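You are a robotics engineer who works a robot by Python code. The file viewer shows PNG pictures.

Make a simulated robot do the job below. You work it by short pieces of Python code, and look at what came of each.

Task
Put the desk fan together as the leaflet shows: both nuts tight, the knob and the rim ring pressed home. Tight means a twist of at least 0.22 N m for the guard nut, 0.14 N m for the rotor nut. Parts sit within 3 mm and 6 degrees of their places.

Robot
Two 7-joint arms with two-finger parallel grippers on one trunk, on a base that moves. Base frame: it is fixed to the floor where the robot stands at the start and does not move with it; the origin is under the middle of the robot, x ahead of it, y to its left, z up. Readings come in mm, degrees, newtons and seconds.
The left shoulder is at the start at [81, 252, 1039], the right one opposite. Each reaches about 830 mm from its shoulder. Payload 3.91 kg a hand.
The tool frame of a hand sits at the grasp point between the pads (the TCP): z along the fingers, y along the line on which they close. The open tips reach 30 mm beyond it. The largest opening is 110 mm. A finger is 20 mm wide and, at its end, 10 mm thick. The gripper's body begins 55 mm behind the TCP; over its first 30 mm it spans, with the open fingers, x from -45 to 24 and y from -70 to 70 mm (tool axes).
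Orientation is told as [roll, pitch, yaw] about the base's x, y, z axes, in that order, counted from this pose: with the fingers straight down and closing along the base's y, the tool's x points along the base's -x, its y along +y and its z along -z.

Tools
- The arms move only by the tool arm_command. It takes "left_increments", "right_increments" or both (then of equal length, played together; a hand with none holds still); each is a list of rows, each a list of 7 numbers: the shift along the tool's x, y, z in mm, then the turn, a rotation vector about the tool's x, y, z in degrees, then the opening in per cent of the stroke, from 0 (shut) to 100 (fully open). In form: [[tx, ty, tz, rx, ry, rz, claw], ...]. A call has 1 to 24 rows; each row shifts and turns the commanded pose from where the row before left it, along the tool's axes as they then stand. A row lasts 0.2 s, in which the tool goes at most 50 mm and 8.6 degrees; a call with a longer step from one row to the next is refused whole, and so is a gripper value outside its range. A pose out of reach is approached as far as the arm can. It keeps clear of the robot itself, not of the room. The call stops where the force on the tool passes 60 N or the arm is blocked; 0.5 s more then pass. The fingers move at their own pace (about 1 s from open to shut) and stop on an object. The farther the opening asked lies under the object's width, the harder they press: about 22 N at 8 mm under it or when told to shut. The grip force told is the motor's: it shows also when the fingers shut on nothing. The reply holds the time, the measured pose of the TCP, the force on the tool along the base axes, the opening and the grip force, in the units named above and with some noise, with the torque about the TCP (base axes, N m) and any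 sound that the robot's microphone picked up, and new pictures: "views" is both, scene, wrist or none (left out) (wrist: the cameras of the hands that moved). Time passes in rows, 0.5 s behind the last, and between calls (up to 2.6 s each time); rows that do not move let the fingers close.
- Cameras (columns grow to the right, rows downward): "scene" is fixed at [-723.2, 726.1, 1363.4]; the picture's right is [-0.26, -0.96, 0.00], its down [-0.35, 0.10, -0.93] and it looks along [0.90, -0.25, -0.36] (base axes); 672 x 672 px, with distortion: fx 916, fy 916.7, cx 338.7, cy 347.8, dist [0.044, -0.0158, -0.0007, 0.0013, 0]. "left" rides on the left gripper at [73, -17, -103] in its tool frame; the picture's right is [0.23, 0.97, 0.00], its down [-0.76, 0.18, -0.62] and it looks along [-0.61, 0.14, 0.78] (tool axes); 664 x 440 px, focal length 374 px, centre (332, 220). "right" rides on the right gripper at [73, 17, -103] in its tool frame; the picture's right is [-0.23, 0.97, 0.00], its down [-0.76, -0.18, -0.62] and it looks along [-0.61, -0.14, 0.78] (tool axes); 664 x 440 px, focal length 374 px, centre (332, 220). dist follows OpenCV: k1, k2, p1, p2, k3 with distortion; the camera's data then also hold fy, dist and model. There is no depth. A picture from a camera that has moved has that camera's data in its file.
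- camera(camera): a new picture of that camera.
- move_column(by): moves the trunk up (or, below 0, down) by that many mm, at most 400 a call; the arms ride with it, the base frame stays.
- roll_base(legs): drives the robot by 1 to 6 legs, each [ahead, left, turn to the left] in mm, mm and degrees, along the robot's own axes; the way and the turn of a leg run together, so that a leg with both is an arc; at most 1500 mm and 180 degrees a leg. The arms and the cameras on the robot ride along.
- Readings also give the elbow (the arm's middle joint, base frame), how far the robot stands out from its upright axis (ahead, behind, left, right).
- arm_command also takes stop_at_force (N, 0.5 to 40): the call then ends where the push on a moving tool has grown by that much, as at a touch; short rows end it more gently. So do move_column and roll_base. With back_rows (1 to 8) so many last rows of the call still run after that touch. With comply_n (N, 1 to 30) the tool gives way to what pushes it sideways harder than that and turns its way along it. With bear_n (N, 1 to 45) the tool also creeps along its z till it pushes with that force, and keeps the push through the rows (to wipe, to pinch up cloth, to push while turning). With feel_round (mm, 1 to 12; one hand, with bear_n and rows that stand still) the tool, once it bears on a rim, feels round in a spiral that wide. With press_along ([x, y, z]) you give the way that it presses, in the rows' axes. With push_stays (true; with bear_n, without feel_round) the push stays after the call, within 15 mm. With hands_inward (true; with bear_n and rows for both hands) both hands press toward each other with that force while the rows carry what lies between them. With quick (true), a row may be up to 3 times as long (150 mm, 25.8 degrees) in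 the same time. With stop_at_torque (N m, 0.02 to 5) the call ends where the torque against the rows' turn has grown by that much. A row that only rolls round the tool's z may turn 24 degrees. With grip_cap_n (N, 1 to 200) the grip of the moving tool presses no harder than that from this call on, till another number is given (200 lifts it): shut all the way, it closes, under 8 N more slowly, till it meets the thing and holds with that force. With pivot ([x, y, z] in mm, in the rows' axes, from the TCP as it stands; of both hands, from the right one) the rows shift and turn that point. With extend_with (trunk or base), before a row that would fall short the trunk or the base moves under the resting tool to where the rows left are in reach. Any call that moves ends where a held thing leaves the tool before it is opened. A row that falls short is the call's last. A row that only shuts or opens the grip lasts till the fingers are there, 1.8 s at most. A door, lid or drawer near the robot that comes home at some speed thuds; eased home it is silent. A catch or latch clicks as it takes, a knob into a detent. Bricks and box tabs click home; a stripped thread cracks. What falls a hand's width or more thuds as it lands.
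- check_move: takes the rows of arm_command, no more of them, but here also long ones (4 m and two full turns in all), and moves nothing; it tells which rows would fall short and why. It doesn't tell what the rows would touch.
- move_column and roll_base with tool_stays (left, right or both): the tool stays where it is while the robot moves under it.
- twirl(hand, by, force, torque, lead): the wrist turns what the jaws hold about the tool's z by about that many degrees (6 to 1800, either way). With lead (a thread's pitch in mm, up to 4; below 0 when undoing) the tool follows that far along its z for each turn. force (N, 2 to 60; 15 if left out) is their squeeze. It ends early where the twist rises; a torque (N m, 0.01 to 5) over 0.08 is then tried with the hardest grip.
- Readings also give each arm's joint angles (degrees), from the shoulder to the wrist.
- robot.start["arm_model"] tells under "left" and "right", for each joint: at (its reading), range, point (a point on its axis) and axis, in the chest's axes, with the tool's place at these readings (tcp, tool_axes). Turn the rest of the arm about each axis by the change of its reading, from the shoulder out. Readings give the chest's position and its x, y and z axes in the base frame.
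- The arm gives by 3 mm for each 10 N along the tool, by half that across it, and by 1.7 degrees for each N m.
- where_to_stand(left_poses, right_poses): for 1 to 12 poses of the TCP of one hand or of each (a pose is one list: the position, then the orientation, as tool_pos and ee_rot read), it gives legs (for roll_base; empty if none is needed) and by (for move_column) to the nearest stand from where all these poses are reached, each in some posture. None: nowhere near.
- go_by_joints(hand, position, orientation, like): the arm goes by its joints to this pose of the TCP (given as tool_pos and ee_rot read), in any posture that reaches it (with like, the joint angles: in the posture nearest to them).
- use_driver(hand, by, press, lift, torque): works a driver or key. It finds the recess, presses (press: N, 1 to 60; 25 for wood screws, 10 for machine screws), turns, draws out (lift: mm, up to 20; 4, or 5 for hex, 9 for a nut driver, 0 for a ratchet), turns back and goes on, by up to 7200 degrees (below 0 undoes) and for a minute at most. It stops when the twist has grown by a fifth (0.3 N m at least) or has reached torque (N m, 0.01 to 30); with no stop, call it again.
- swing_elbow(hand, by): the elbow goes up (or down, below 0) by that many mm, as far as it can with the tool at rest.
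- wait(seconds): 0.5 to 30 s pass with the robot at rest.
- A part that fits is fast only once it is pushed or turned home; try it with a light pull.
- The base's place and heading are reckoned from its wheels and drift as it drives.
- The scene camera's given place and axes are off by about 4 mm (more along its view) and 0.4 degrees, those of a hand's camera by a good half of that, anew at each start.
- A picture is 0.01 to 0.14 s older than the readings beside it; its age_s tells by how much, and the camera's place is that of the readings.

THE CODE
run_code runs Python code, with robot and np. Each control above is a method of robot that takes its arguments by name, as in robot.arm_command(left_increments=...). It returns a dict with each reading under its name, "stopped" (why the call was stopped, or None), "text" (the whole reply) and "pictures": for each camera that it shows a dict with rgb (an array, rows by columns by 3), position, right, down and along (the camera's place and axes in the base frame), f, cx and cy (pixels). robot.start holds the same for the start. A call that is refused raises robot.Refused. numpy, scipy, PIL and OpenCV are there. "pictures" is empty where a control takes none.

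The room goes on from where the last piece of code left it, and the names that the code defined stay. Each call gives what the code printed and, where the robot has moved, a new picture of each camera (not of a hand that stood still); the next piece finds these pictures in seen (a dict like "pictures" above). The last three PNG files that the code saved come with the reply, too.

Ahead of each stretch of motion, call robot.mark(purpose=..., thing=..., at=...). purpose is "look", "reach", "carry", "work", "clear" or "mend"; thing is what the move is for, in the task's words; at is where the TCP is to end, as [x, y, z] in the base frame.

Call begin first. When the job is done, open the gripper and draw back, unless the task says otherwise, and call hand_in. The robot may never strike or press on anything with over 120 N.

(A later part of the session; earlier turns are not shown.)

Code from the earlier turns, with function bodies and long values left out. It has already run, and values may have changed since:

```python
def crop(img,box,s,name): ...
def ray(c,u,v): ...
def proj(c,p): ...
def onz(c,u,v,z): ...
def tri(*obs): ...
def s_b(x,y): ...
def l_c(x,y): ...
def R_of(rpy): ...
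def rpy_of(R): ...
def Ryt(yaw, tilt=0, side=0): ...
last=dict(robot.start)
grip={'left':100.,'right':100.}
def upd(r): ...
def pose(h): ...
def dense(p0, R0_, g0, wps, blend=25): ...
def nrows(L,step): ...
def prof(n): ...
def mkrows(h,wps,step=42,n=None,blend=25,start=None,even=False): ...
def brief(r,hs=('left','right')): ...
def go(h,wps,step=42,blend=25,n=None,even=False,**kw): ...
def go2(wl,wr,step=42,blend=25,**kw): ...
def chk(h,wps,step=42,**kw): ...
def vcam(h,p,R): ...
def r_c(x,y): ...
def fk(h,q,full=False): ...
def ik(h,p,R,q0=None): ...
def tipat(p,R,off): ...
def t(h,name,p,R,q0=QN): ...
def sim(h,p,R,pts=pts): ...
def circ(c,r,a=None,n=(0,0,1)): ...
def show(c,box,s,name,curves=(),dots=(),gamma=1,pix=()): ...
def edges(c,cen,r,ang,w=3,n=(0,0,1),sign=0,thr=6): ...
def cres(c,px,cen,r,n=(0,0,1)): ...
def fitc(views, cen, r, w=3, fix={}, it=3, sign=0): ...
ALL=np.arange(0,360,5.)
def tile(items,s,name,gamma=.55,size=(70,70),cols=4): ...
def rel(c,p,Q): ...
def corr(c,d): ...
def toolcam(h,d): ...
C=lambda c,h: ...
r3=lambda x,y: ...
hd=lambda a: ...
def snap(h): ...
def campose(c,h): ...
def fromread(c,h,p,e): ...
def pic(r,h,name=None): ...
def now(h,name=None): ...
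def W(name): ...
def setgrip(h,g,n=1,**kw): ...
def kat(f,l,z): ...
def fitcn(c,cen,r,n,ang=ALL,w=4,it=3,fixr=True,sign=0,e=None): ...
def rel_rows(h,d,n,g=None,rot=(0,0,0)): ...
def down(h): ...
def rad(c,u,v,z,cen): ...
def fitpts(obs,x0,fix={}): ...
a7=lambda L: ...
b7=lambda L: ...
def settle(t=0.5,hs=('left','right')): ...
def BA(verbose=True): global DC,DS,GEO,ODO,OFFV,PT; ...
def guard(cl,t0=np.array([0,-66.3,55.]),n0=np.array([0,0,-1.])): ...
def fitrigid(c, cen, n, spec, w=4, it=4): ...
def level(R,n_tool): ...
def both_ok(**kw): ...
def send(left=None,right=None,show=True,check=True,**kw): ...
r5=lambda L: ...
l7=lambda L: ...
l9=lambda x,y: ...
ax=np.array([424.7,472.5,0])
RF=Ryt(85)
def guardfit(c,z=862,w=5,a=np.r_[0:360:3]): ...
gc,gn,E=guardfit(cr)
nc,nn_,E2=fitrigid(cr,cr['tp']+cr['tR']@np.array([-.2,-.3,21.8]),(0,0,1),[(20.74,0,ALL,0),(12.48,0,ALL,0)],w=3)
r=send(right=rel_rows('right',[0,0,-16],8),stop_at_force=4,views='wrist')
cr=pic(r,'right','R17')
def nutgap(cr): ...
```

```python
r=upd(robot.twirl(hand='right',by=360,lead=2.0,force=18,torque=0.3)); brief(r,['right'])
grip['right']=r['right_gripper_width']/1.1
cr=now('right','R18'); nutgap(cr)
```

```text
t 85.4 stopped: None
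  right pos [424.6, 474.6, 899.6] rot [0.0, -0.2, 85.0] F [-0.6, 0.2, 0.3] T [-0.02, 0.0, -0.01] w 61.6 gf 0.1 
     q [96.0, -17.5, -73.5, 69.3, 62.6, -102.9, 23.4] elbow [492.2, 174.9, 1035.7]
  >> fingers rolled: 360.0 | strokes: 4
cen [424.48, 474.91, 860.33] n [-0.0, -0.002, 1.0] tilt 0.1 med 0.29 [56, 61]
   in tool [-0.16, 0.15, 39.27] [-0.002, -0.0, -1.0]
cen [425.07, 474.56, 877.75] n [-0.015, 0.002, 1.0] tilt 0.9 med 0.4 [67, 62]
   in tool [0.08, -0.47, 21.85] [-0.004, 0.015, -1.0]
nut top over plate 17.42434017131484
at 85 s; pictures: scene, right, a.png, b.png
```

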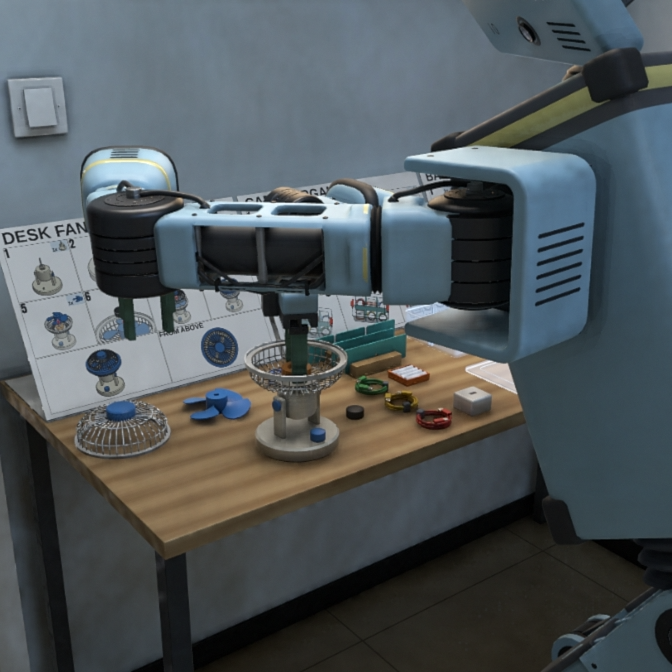

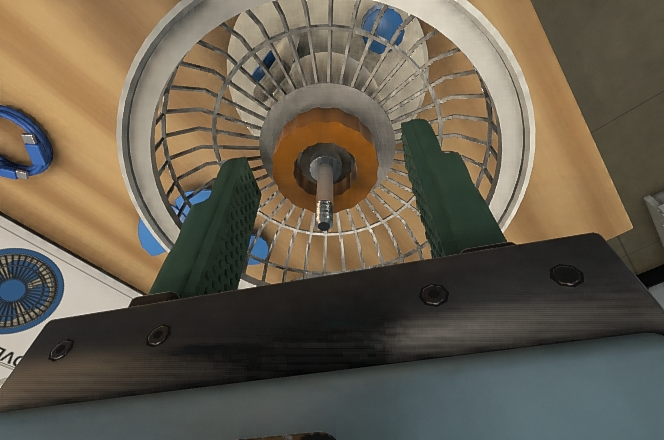

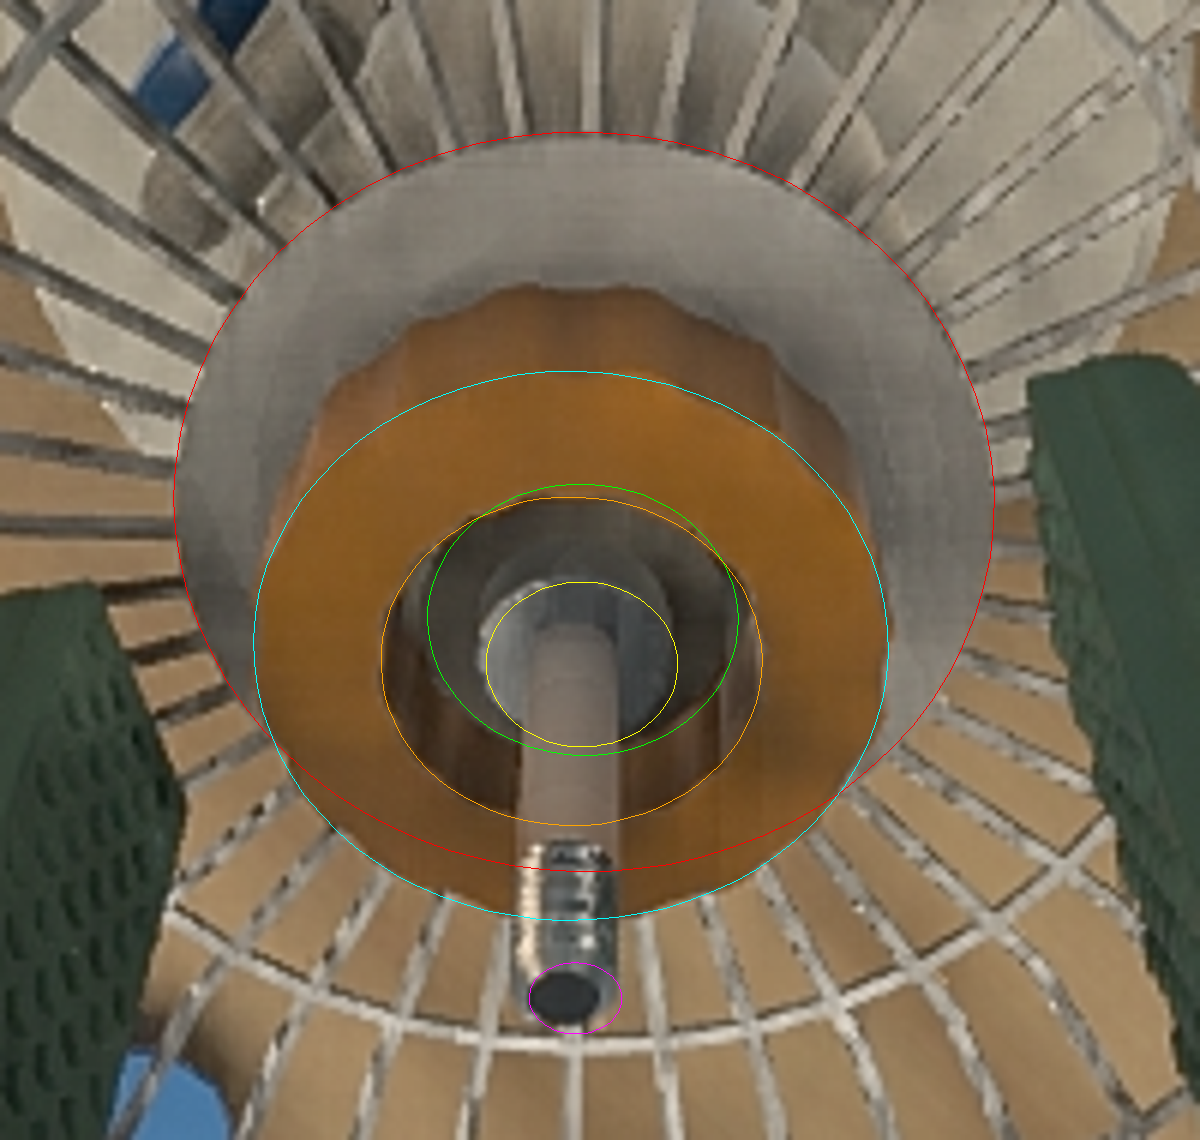

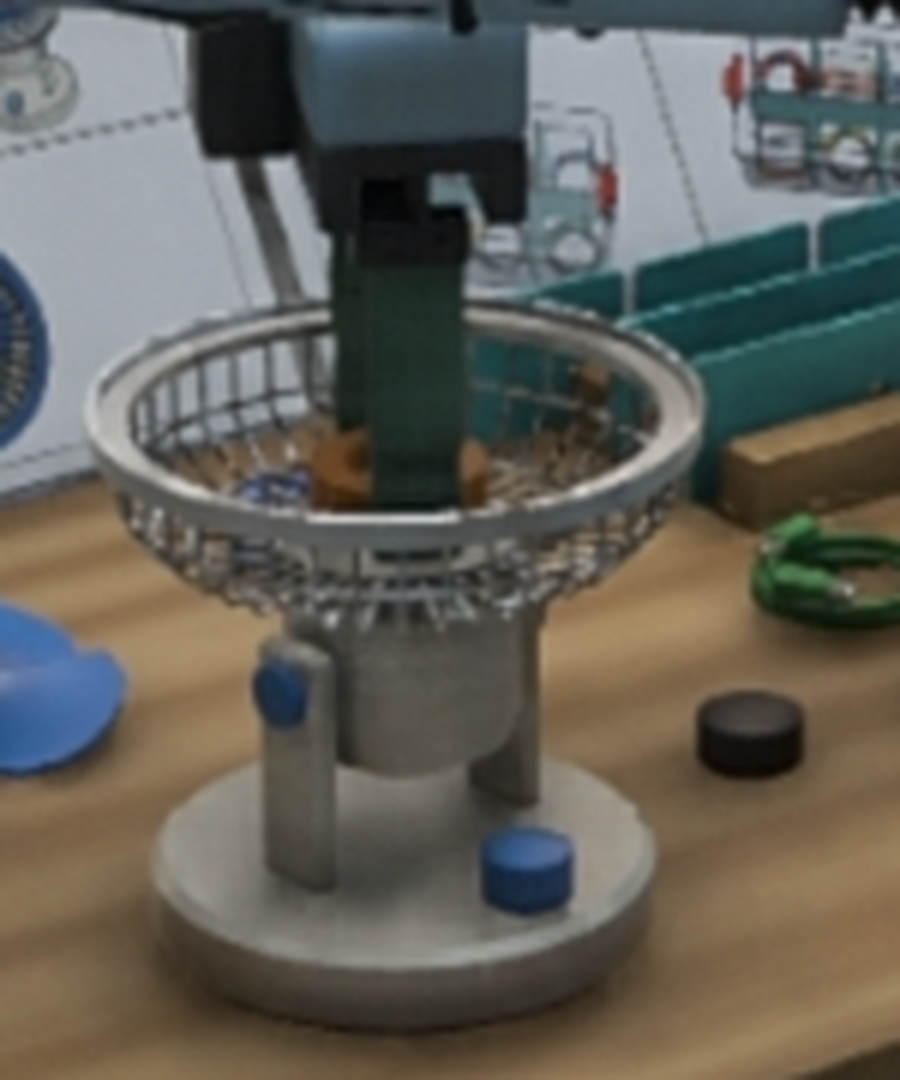

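```python
r=upd(robot.twirl(hand='right',by=900,lead=1.4,force=18)); brief(r,['right'])
grip['right']=r['right_gripper_width']/1.1
cr=now('right','R19'); nutgap(cr)
```

```text
t 144.5 stopped: None
  right pos [425.5, 474.4, 897.0] rot [0.0, 0.0, 90.5] F [0.1, 0.9, -0.1] T [0.05, 0.01, 0.0] w 62.2 gf 0.1 
     q [93.4, -18.3, -70.6, 68.7, 58.6, -104.9, 16.1] elbow [485.2, 177.2, 1022.4]
  >> fingers rolled: 630.0 | strokes: 7
cen [425.31, 474.95, 861.93] n [0.0, -0.007, 1.0] tilt 0.4 med 0.32 [56, 62]
   in tool [-0.55, 0.19, 35.07] [0.007, -0.0, -1.0]
cen [425.56, 474.41, 876.12] n [0.009, 0.008, 1.0] tilt 0.7 med 0.41 [70, 61]
   in tool [-0.01, -0.07, 20.88] [-0.008, -0.009, -1.0]
nut top over plate 14.196180403010203
at 145 s; pictures: scene, right, a.png, b.png
```

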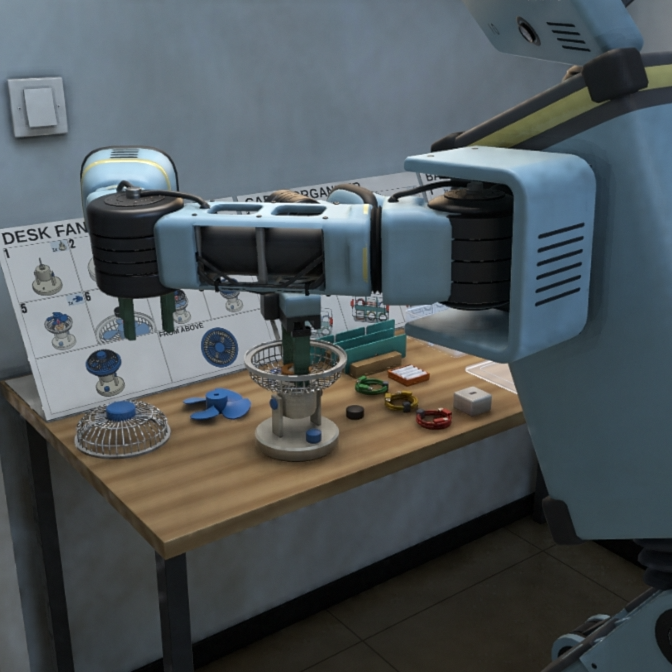

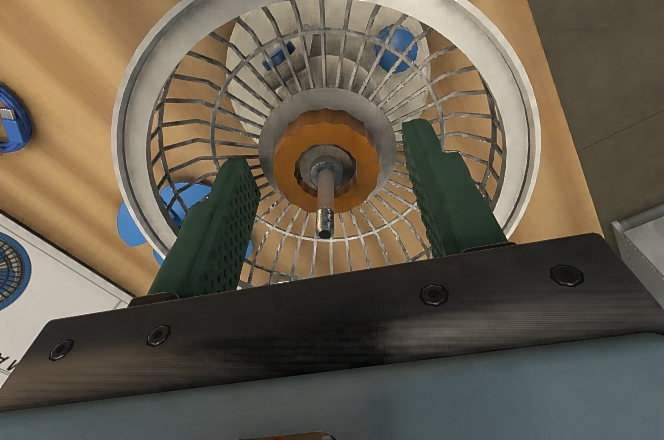

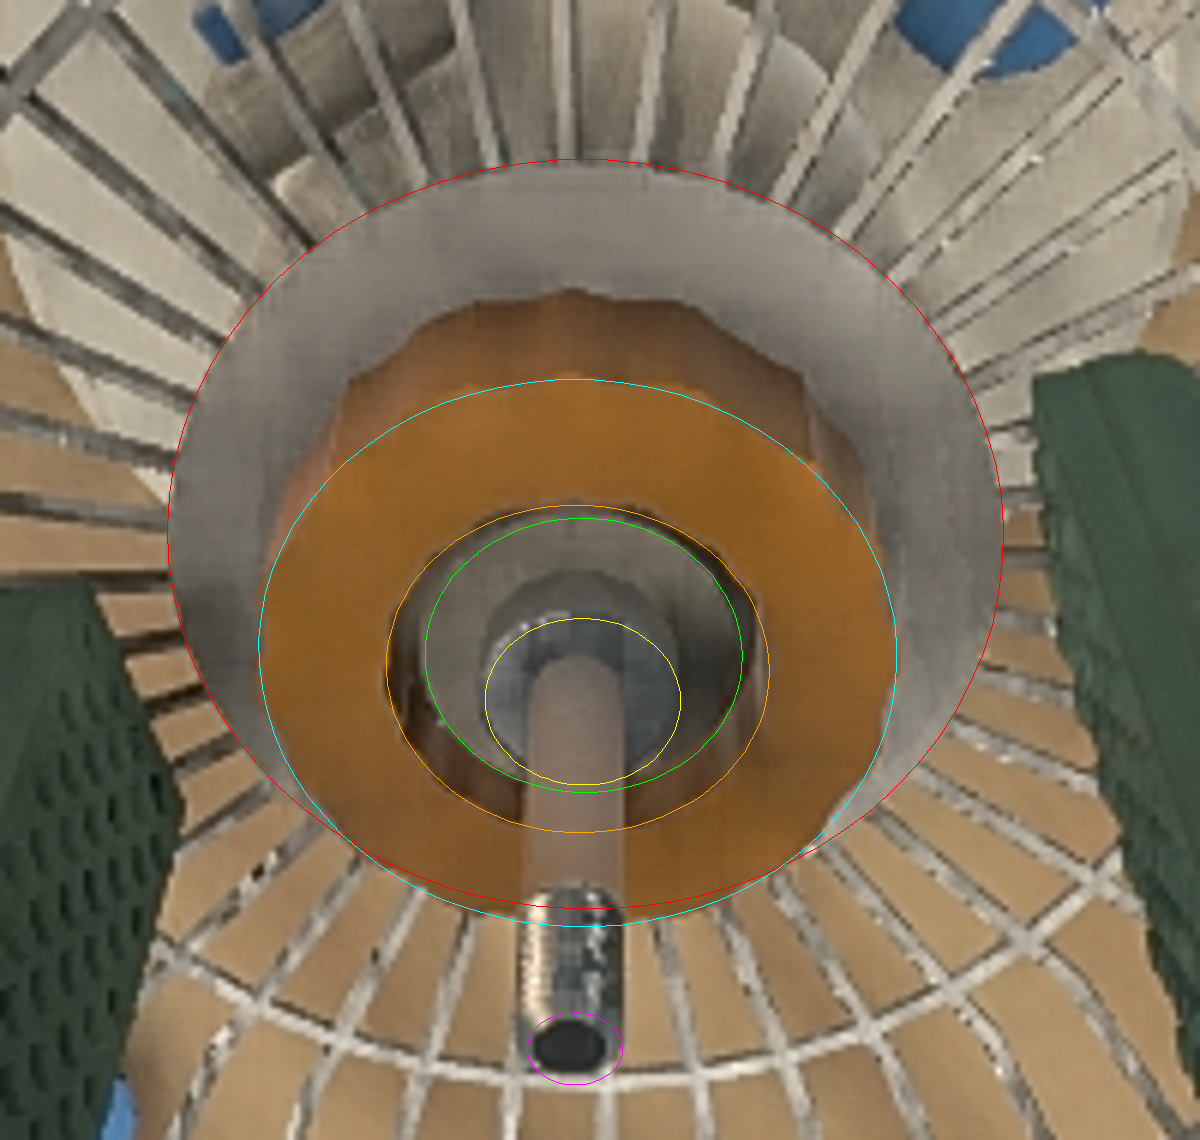

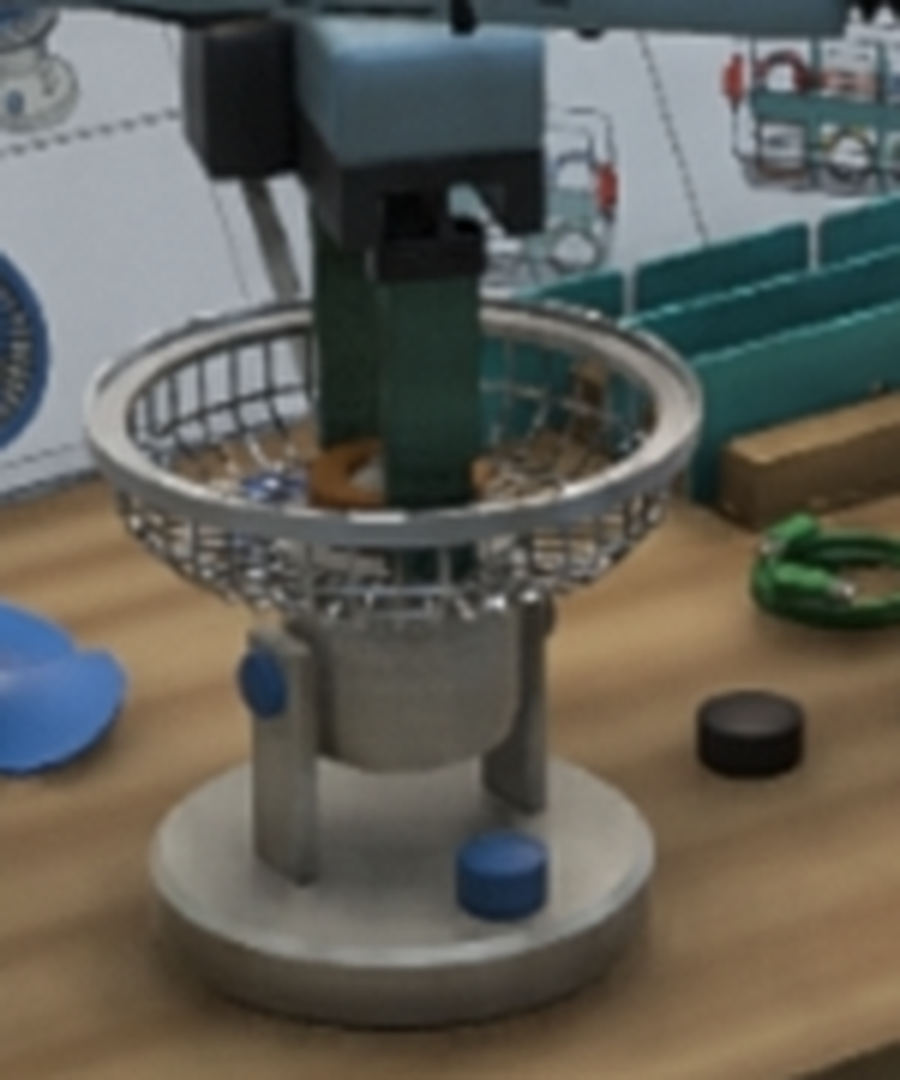

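```python
robot.mark(purpose="work",thing="guard nut",at=[425.4,474.4,896])
setgrip('right',0)
def turn_rows(deg,per,g=0): 
    n=int(round(abs(deg)/per)); return [[0,0,0,0,0,deg/n,g]]*n
r=send(right=turn_rows(140,7),bear_n=6,stop_at_torque=0.12,views='wrist')
cr=pic(r,'right','R20'); nutgap(cr)
```

```text
t 145.6 stopped: None
  right pos [425.5, 474.4, 897.0] rot [0.0, 0.0, 90.5] F [-0.5, 0.0, -0.5] T [0.0, -0.03, 0.02] w 39.8 gf 21.8 
     q [93.4, -18.3, -70.6, 68.7, 58.6, -104.9, 16.1] elbow [485.2, 177.2, 1022.4]
  >> right joints allow a turn about the tool's z of: [0.0, -190.0]
t 148.2 stopped: stopped in row 9 (right hand): the arm was blocked (upper arm on the robot's body); the commanded pose is now the measured one
  right pos [425.3, 473.7, 896.6] rot [0.2, 0.2, 37.3] F [-2.9, 1.1, 1.1] T [0.03, 0.03, -0.01] w 39.8 gf 21.8 
     q [87.5, -20.4, -63.2, 68.8, 48.5, -109.9, 65.2] elbow [470.3, 180.4, 1002.4]
  >> right joints allow a turn about the tool's z of: [0.0, -240.0] | the right upper arm leant on something, up to 64 N | hardest press of base, trunk or arm so far: 64 N | stops so far: 1 | stopped in row 9 (right hand): the arm was blocked (upper arm on the robot's body); the commanded pose is now the measured one
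cen [424.87, 474.2, 861.78] n [0.002, -0.003, 1.0] tilt 0.2 med 0.3 [58, 69]
   in tool [-0.08, 0.54, 34.83] [0.003, 0.0, -1.0]
cen [425.99, 473.9, 874.24] n [-0.02, -0.033, 0.999] tilt 2.2 med 0.41 [70, 64]
   in tool [-0.75, -0.33, 22.36] [0.039, -0.01, -0.999]
nut top over plate 12.45918596647482
at 148 s; hardest press of base, trunk or arm so far: 64 N; pictures: scene, right, a.png, b.png
```

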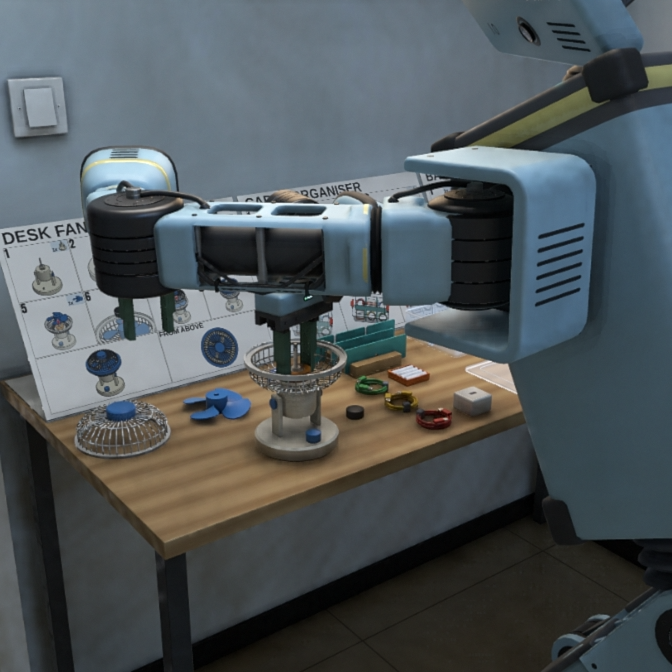

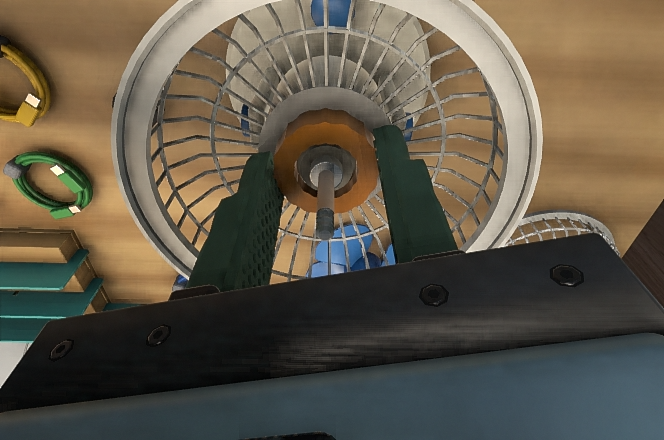

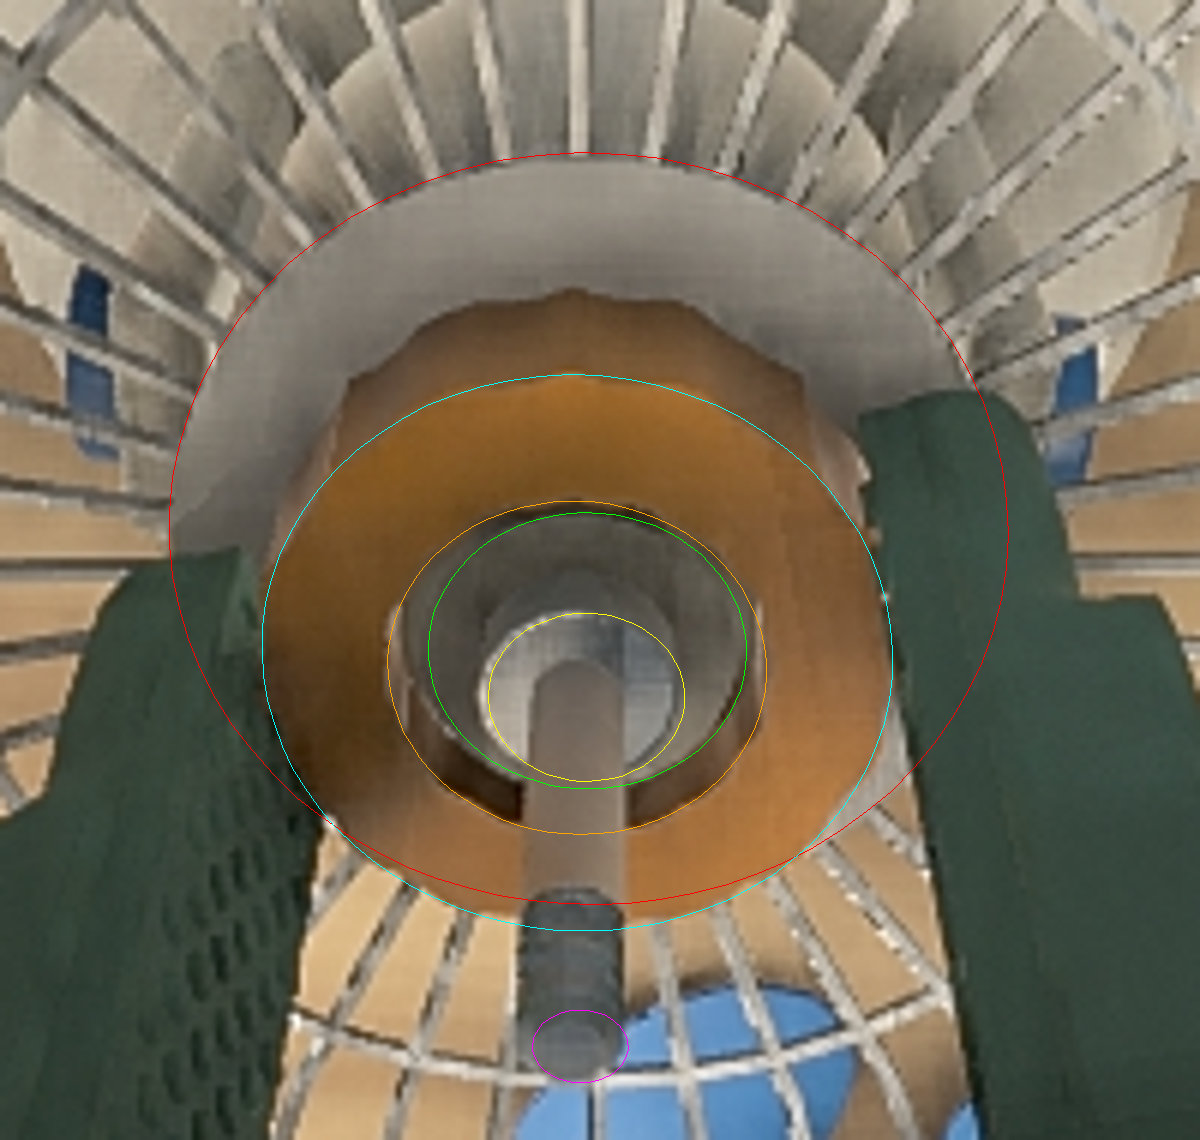

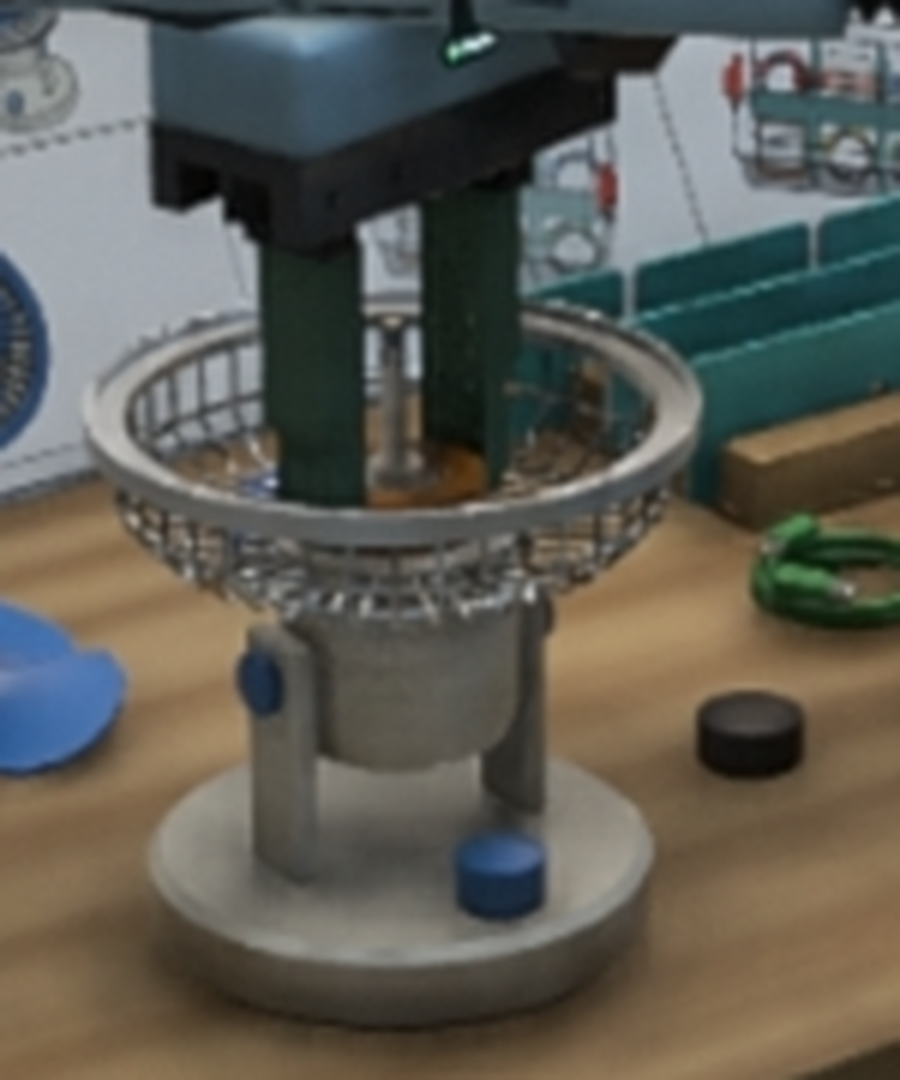

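```python
robot.mark(purpose="mend",thing="guard nut",at=list(last['right_tool_pos']))
r=upd(robot.swing_elbow(hand='right',by=150)); brief(r,['right'])
rr=robot.check_move(right_increments=turn_rows(90,7)); print(rr['text'])
```

```text
t 149.9 stopped: None
  right pos [425.1, 473.8, 896.4] rot [0.2, 0.3, 37.4] F [-0.4, 0.9, 0.9] T [-0.03, 0.04, -0.02] w 39.8 gf 21.6 
     q [117.9, -16.4, -101.3, 68.5, 95.6, -79.5, 74.7] elbow [512.4, 184.5, 1137.9]
  >> the right upper arm leant on something, up to 60 N | hardest press of base, trunk or arm so far: 64 N | stops so far: 1
every row is in reach
at 150 s; hardest press of base, trunk or arm so far: 64 N; pictures: scene
```

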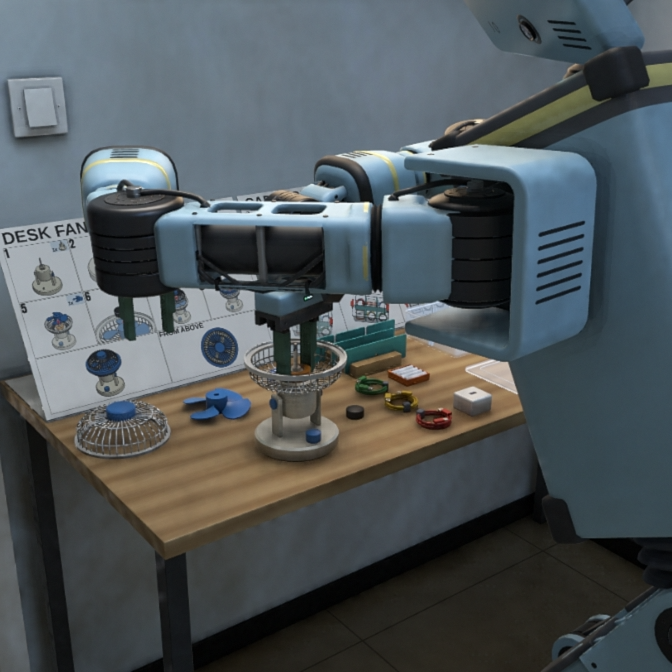

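```python
robot.mark(purpose="work",thing="guard nut",at=list(last['right_tool_pos']))
r=send(right=turn_rows(84,6),bear_n=6,stop_at_torque=0.12,views='wrist')
cr=pic(r,'right','R21'); nutgap(cr)
```

```text
t 151.9 stopped: stopped in row 8 (right hand): the torque grew by the amount asked; the commanded pose is now the measured one
  right pos [425.1, 473.7, 896.2] rot [0.3, 0.2, -0.9] F [0.2, -0.8, 0.4] T [0.0, 0.03, -0.11] w 39.8 gf 22.1 
     q [117.0, -16.2, -100.2, 68.8, 94.2, -80.3, 113.2] elbow [514.0, 182.5, 1134.3]
  >> right joints allow a turn about the tool's z of: [30.0, -280.0] | hardest press of base, trunk or arm so far: 64 N | stops so far: 1 | stopped in row 8 (right hand): the torque grew by the amount asked; the commanded pose is now the measured one
cen [424.96, 474.28, 861.77] n [-0.01, -0.002, 1.0] tilt 0.6 med 0.33 [61, 70]
   in tool [0.02, 0.4, 34.44] [0.014, 0.003, -1.0]
cen [425.28, 473.65, 874.82] n [-0.005, -0.007, 1.0] tilt 0.5 med 0.44 [70, 59]
   in tool [-0.26, -0.16, 21.38] [0.008, -0.002, -1.0]
nut top over plate 13.048881136900263
at 152 s; hardest press of base, trunk or arm so far: 64 N; pictures: scene, right, a.png, b.png
```

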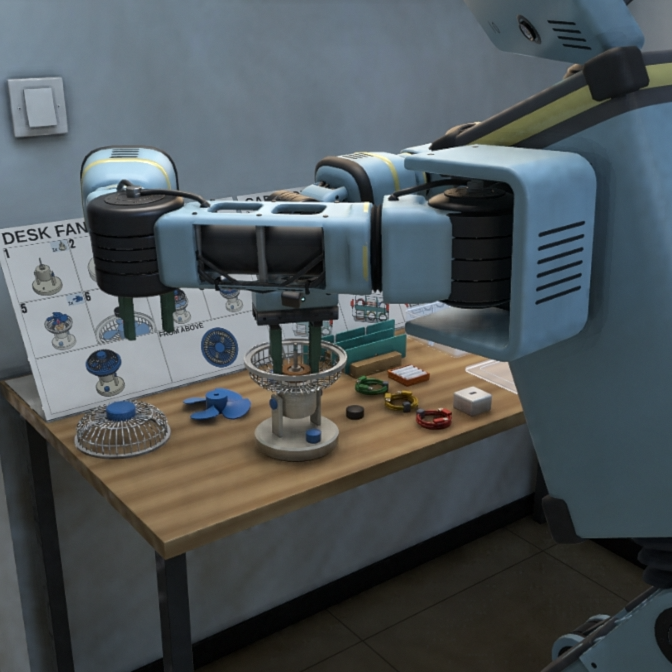

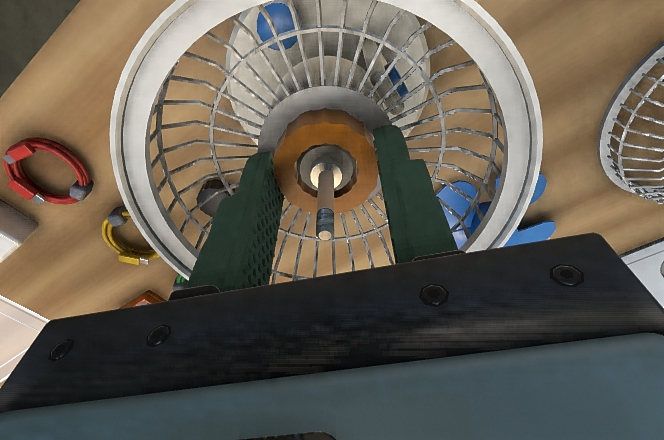

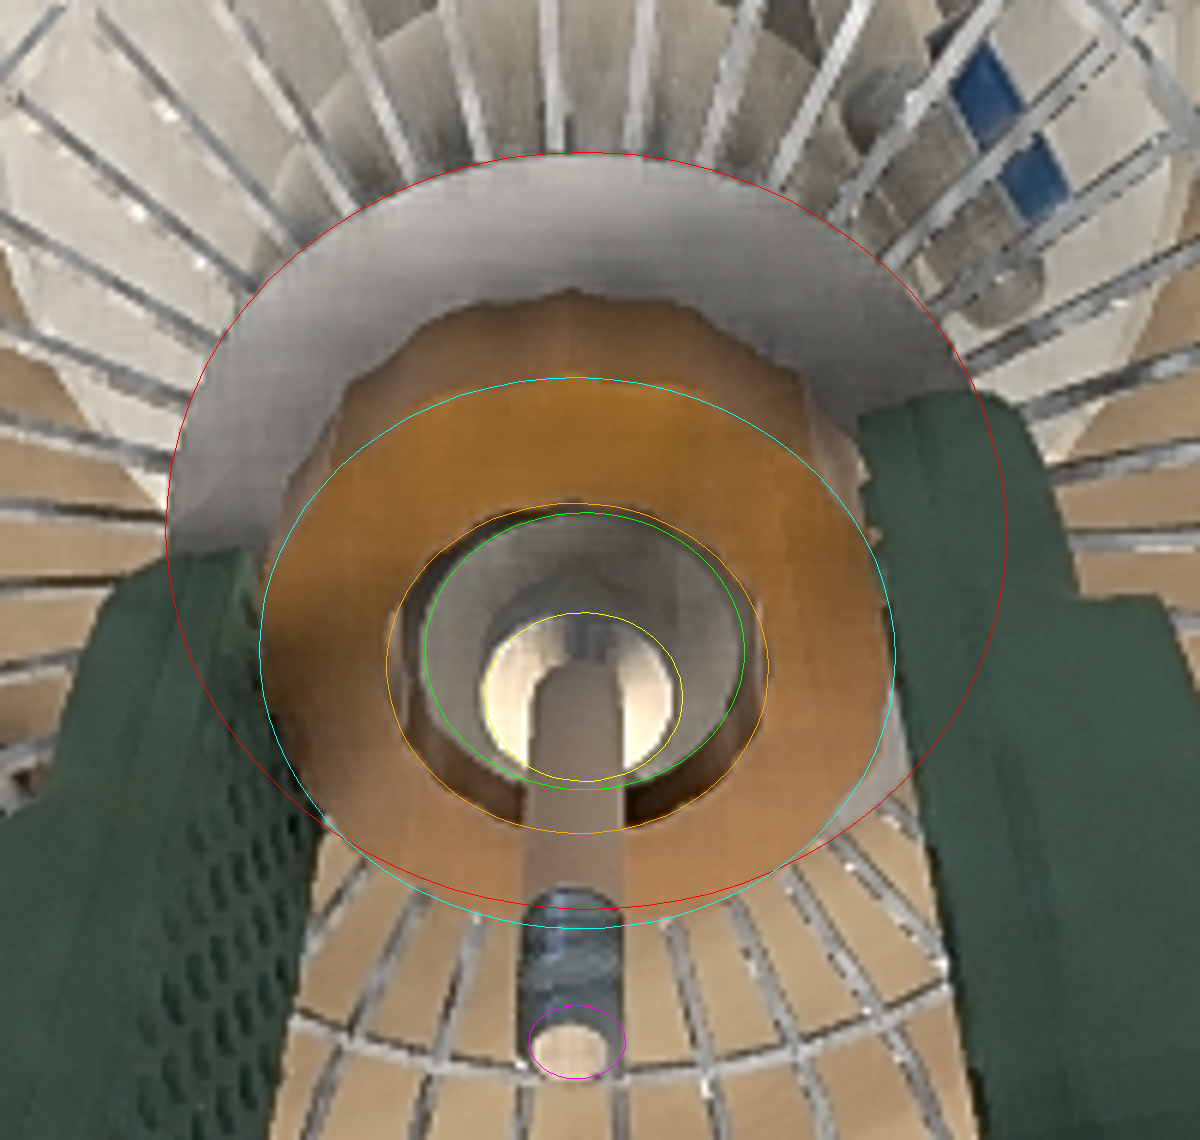

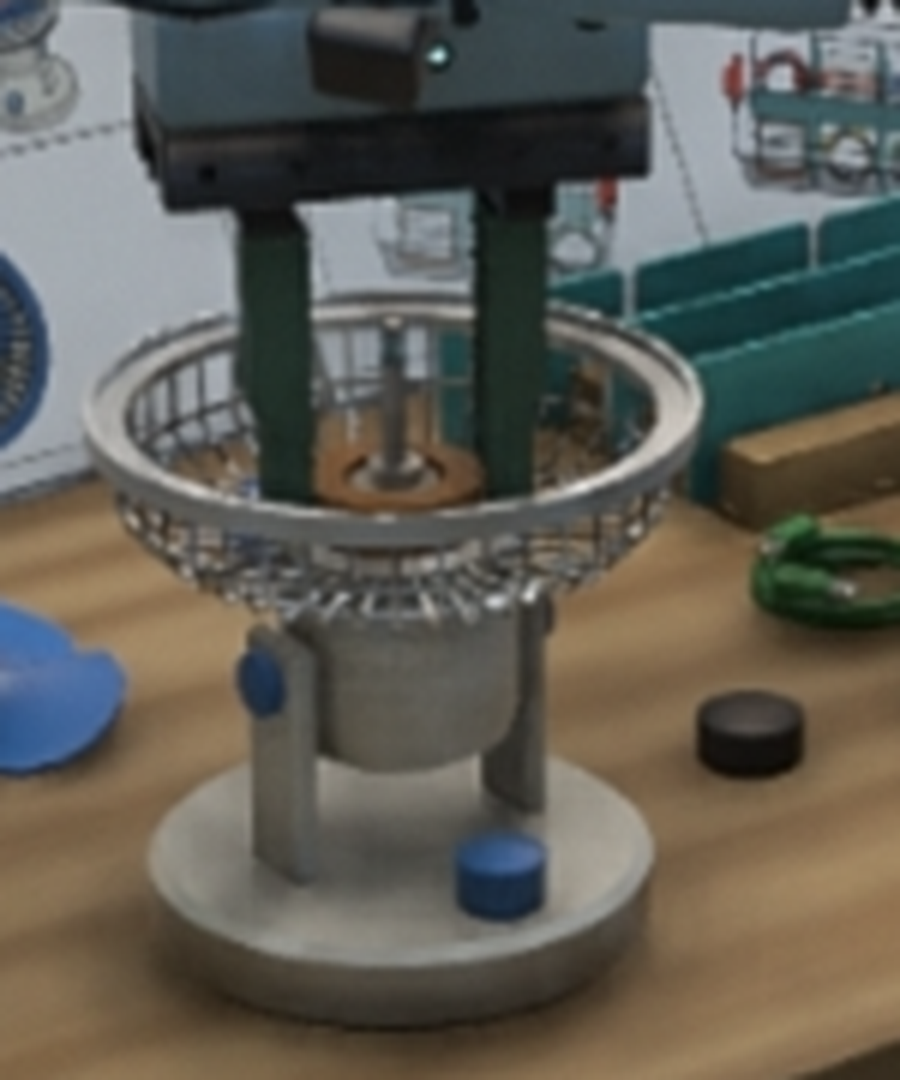

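```python
def tighten(h,goal,bear,step=3.,maxdeg=30):
    tot=0; T=0
    while tot<maxdeg:
        r=send(**{h:turn_rows(step,1.)},bear_n=bear,push_stays=True,show=False,check=False); tot+=step
        T=r[h+'_ft_torque'][2]; print(tot,'yaw',r[h+'_ee_rot'],'T',r[h+'_ft_torque'],'F',r[h+'_force'],r['stopped'],[l for l in r['text'].split('\n') if 'heard' in l or 'leant' in l])
        if T>=goal or r['stopped']: break
        if T>goal-0.08: step=min(step,2.)
    return r
r=tighten('right',0.30,14,maxdeg=21)
cr=now('right','R22'); nutgap(cr)
```

```text
3.0 yaw [0.1, 0.1, -3.4] T [-0.07, 0.03, 0.16] F [-0.2, -1.5, 14.3] None []
6.0 yaw [0.2, 0.2, -6.1] T [-0.19, 0.01, 0.22] F [0.5, -1.2, 13.5] None []
8.0 yaw [0.3, 0.0, -8.0] T [-0.11, 0.02, 0.26] F [0.1, -0.4, 13.3] None []
10.0 yaw [0.2, 0.1, -9.9] T [-0.07, -0.02, 0.27] F [1.1, -1.9, 13.5] None []
12.0 yaw [0.4, 0.2, -12.2] T [-0.11, -0.04, 0.24] F [0.5, -1.8, 14.1] None []
14.0 yaw [0.3, 0.3, -13.9] T [-0.09, 0.09, 0.3] F [1.3, -2.0, 12.8] None []
cen [425.45, 474.36, 862.62] n [-0.005, -0.002, 1.0] tilt 0.3 med 0.36 [64, 70]
   in tool [0.32, 0.38, 34.19] [0.009, 0.002, -1.0]
cen [426.31, 473.38, 874.95] n [-0.021, -0.001, 1.0] tilt 1.2 med 0.43 [67, 65]
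   in tool [-0.68, -0.3, 21.84] [0.026, -0.0, -1.0]
nut top over plate 12.336604925645247
at 157 s; hardest press of base, trunk or arm so far: 64 N; pictures: scene, right, a.png, b.png
```

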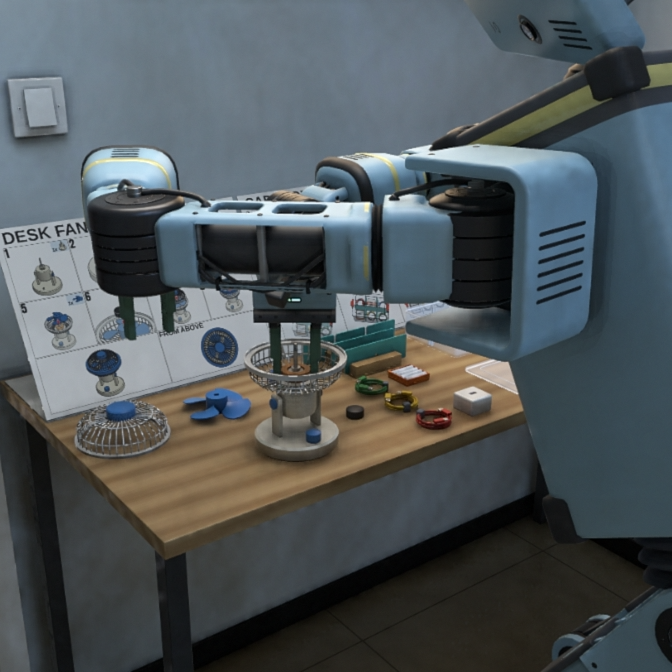

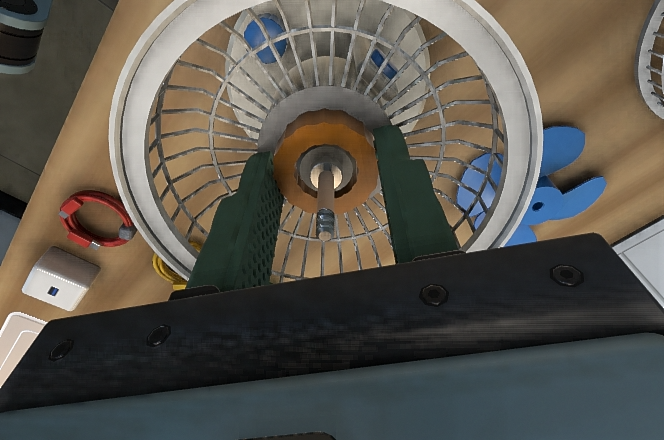

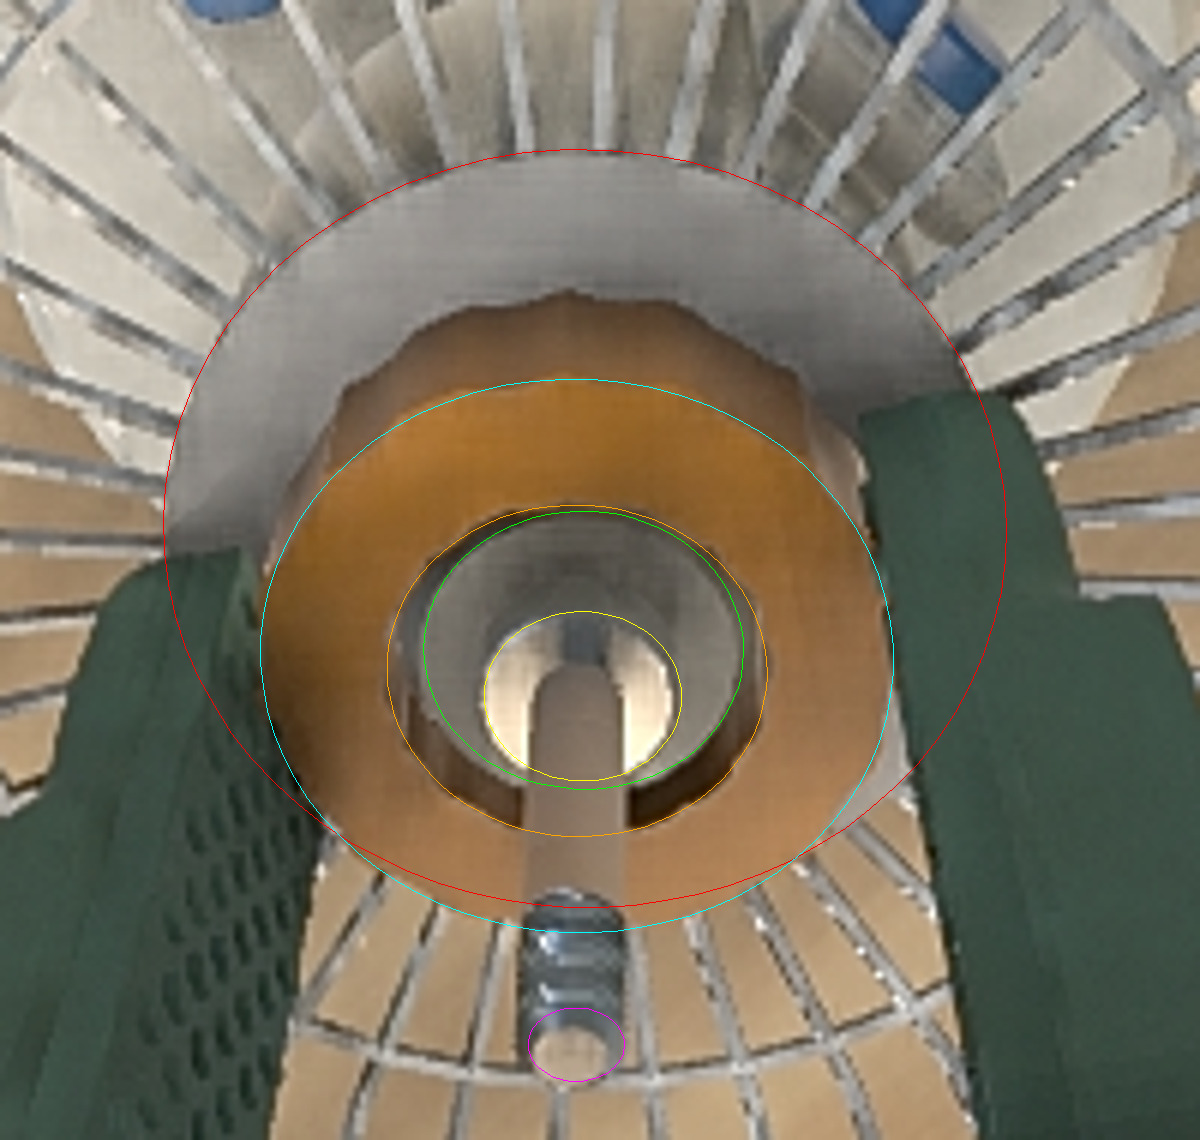

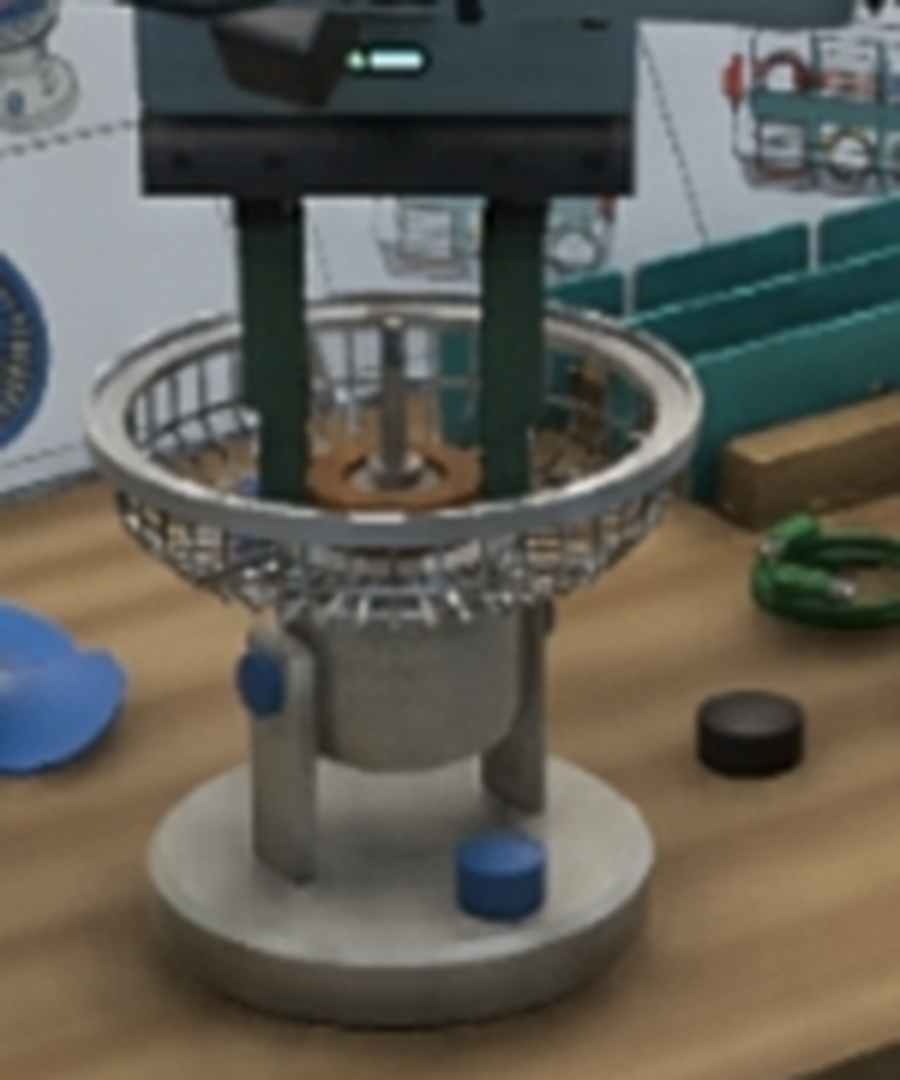

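```python
r=send(right=turn_rows(5,1.),bear_n=14,push_stays=True,check=False)
r=settle(0.5,['right'])
crop(snap('scene')['rgb'],(230,290,380,470),6,'b.png')
```

```text
t 157.9 stopped: None
  right pos [425.7, 473.8, 896.6] rot [0.1, 0.2, -19.0] F [1.0, -2.2, 13.7] T [0.0, 0.04, 0.35] w 39.8 gf 21.7 
     q [116.5, -16.3, -99.8, 68.5, 93.5, -80.7, 131.2] elbow [513.1, 180.4, 1132.9]
  >> right joints allow a turn about the tool's z of: [40.0, -300.0] | hardest press of base, trunk or arm so far: 64 N | stops so far: 1
t 158.4 stopped: None
  right pos [425.7, 473.8, 896.6] rot [0.1, 0.1, -19.1] F [0.7, -1.9, 13.3] T [-0.02, -0.04, 0.3] w 39.8 gf 21.5 
     q [116.5, -16.3, -99.8, 68.5, 93.5, -80.8, 131.3] elbow [513.1, 180.4, 1132.9]
  >> hardest press of base, trunk or arm so far: 64 N | stops so far: 1
at 158 s; hardest press of base, trunk or arm so far: 64 N; pictures: scene, right, b.png
```

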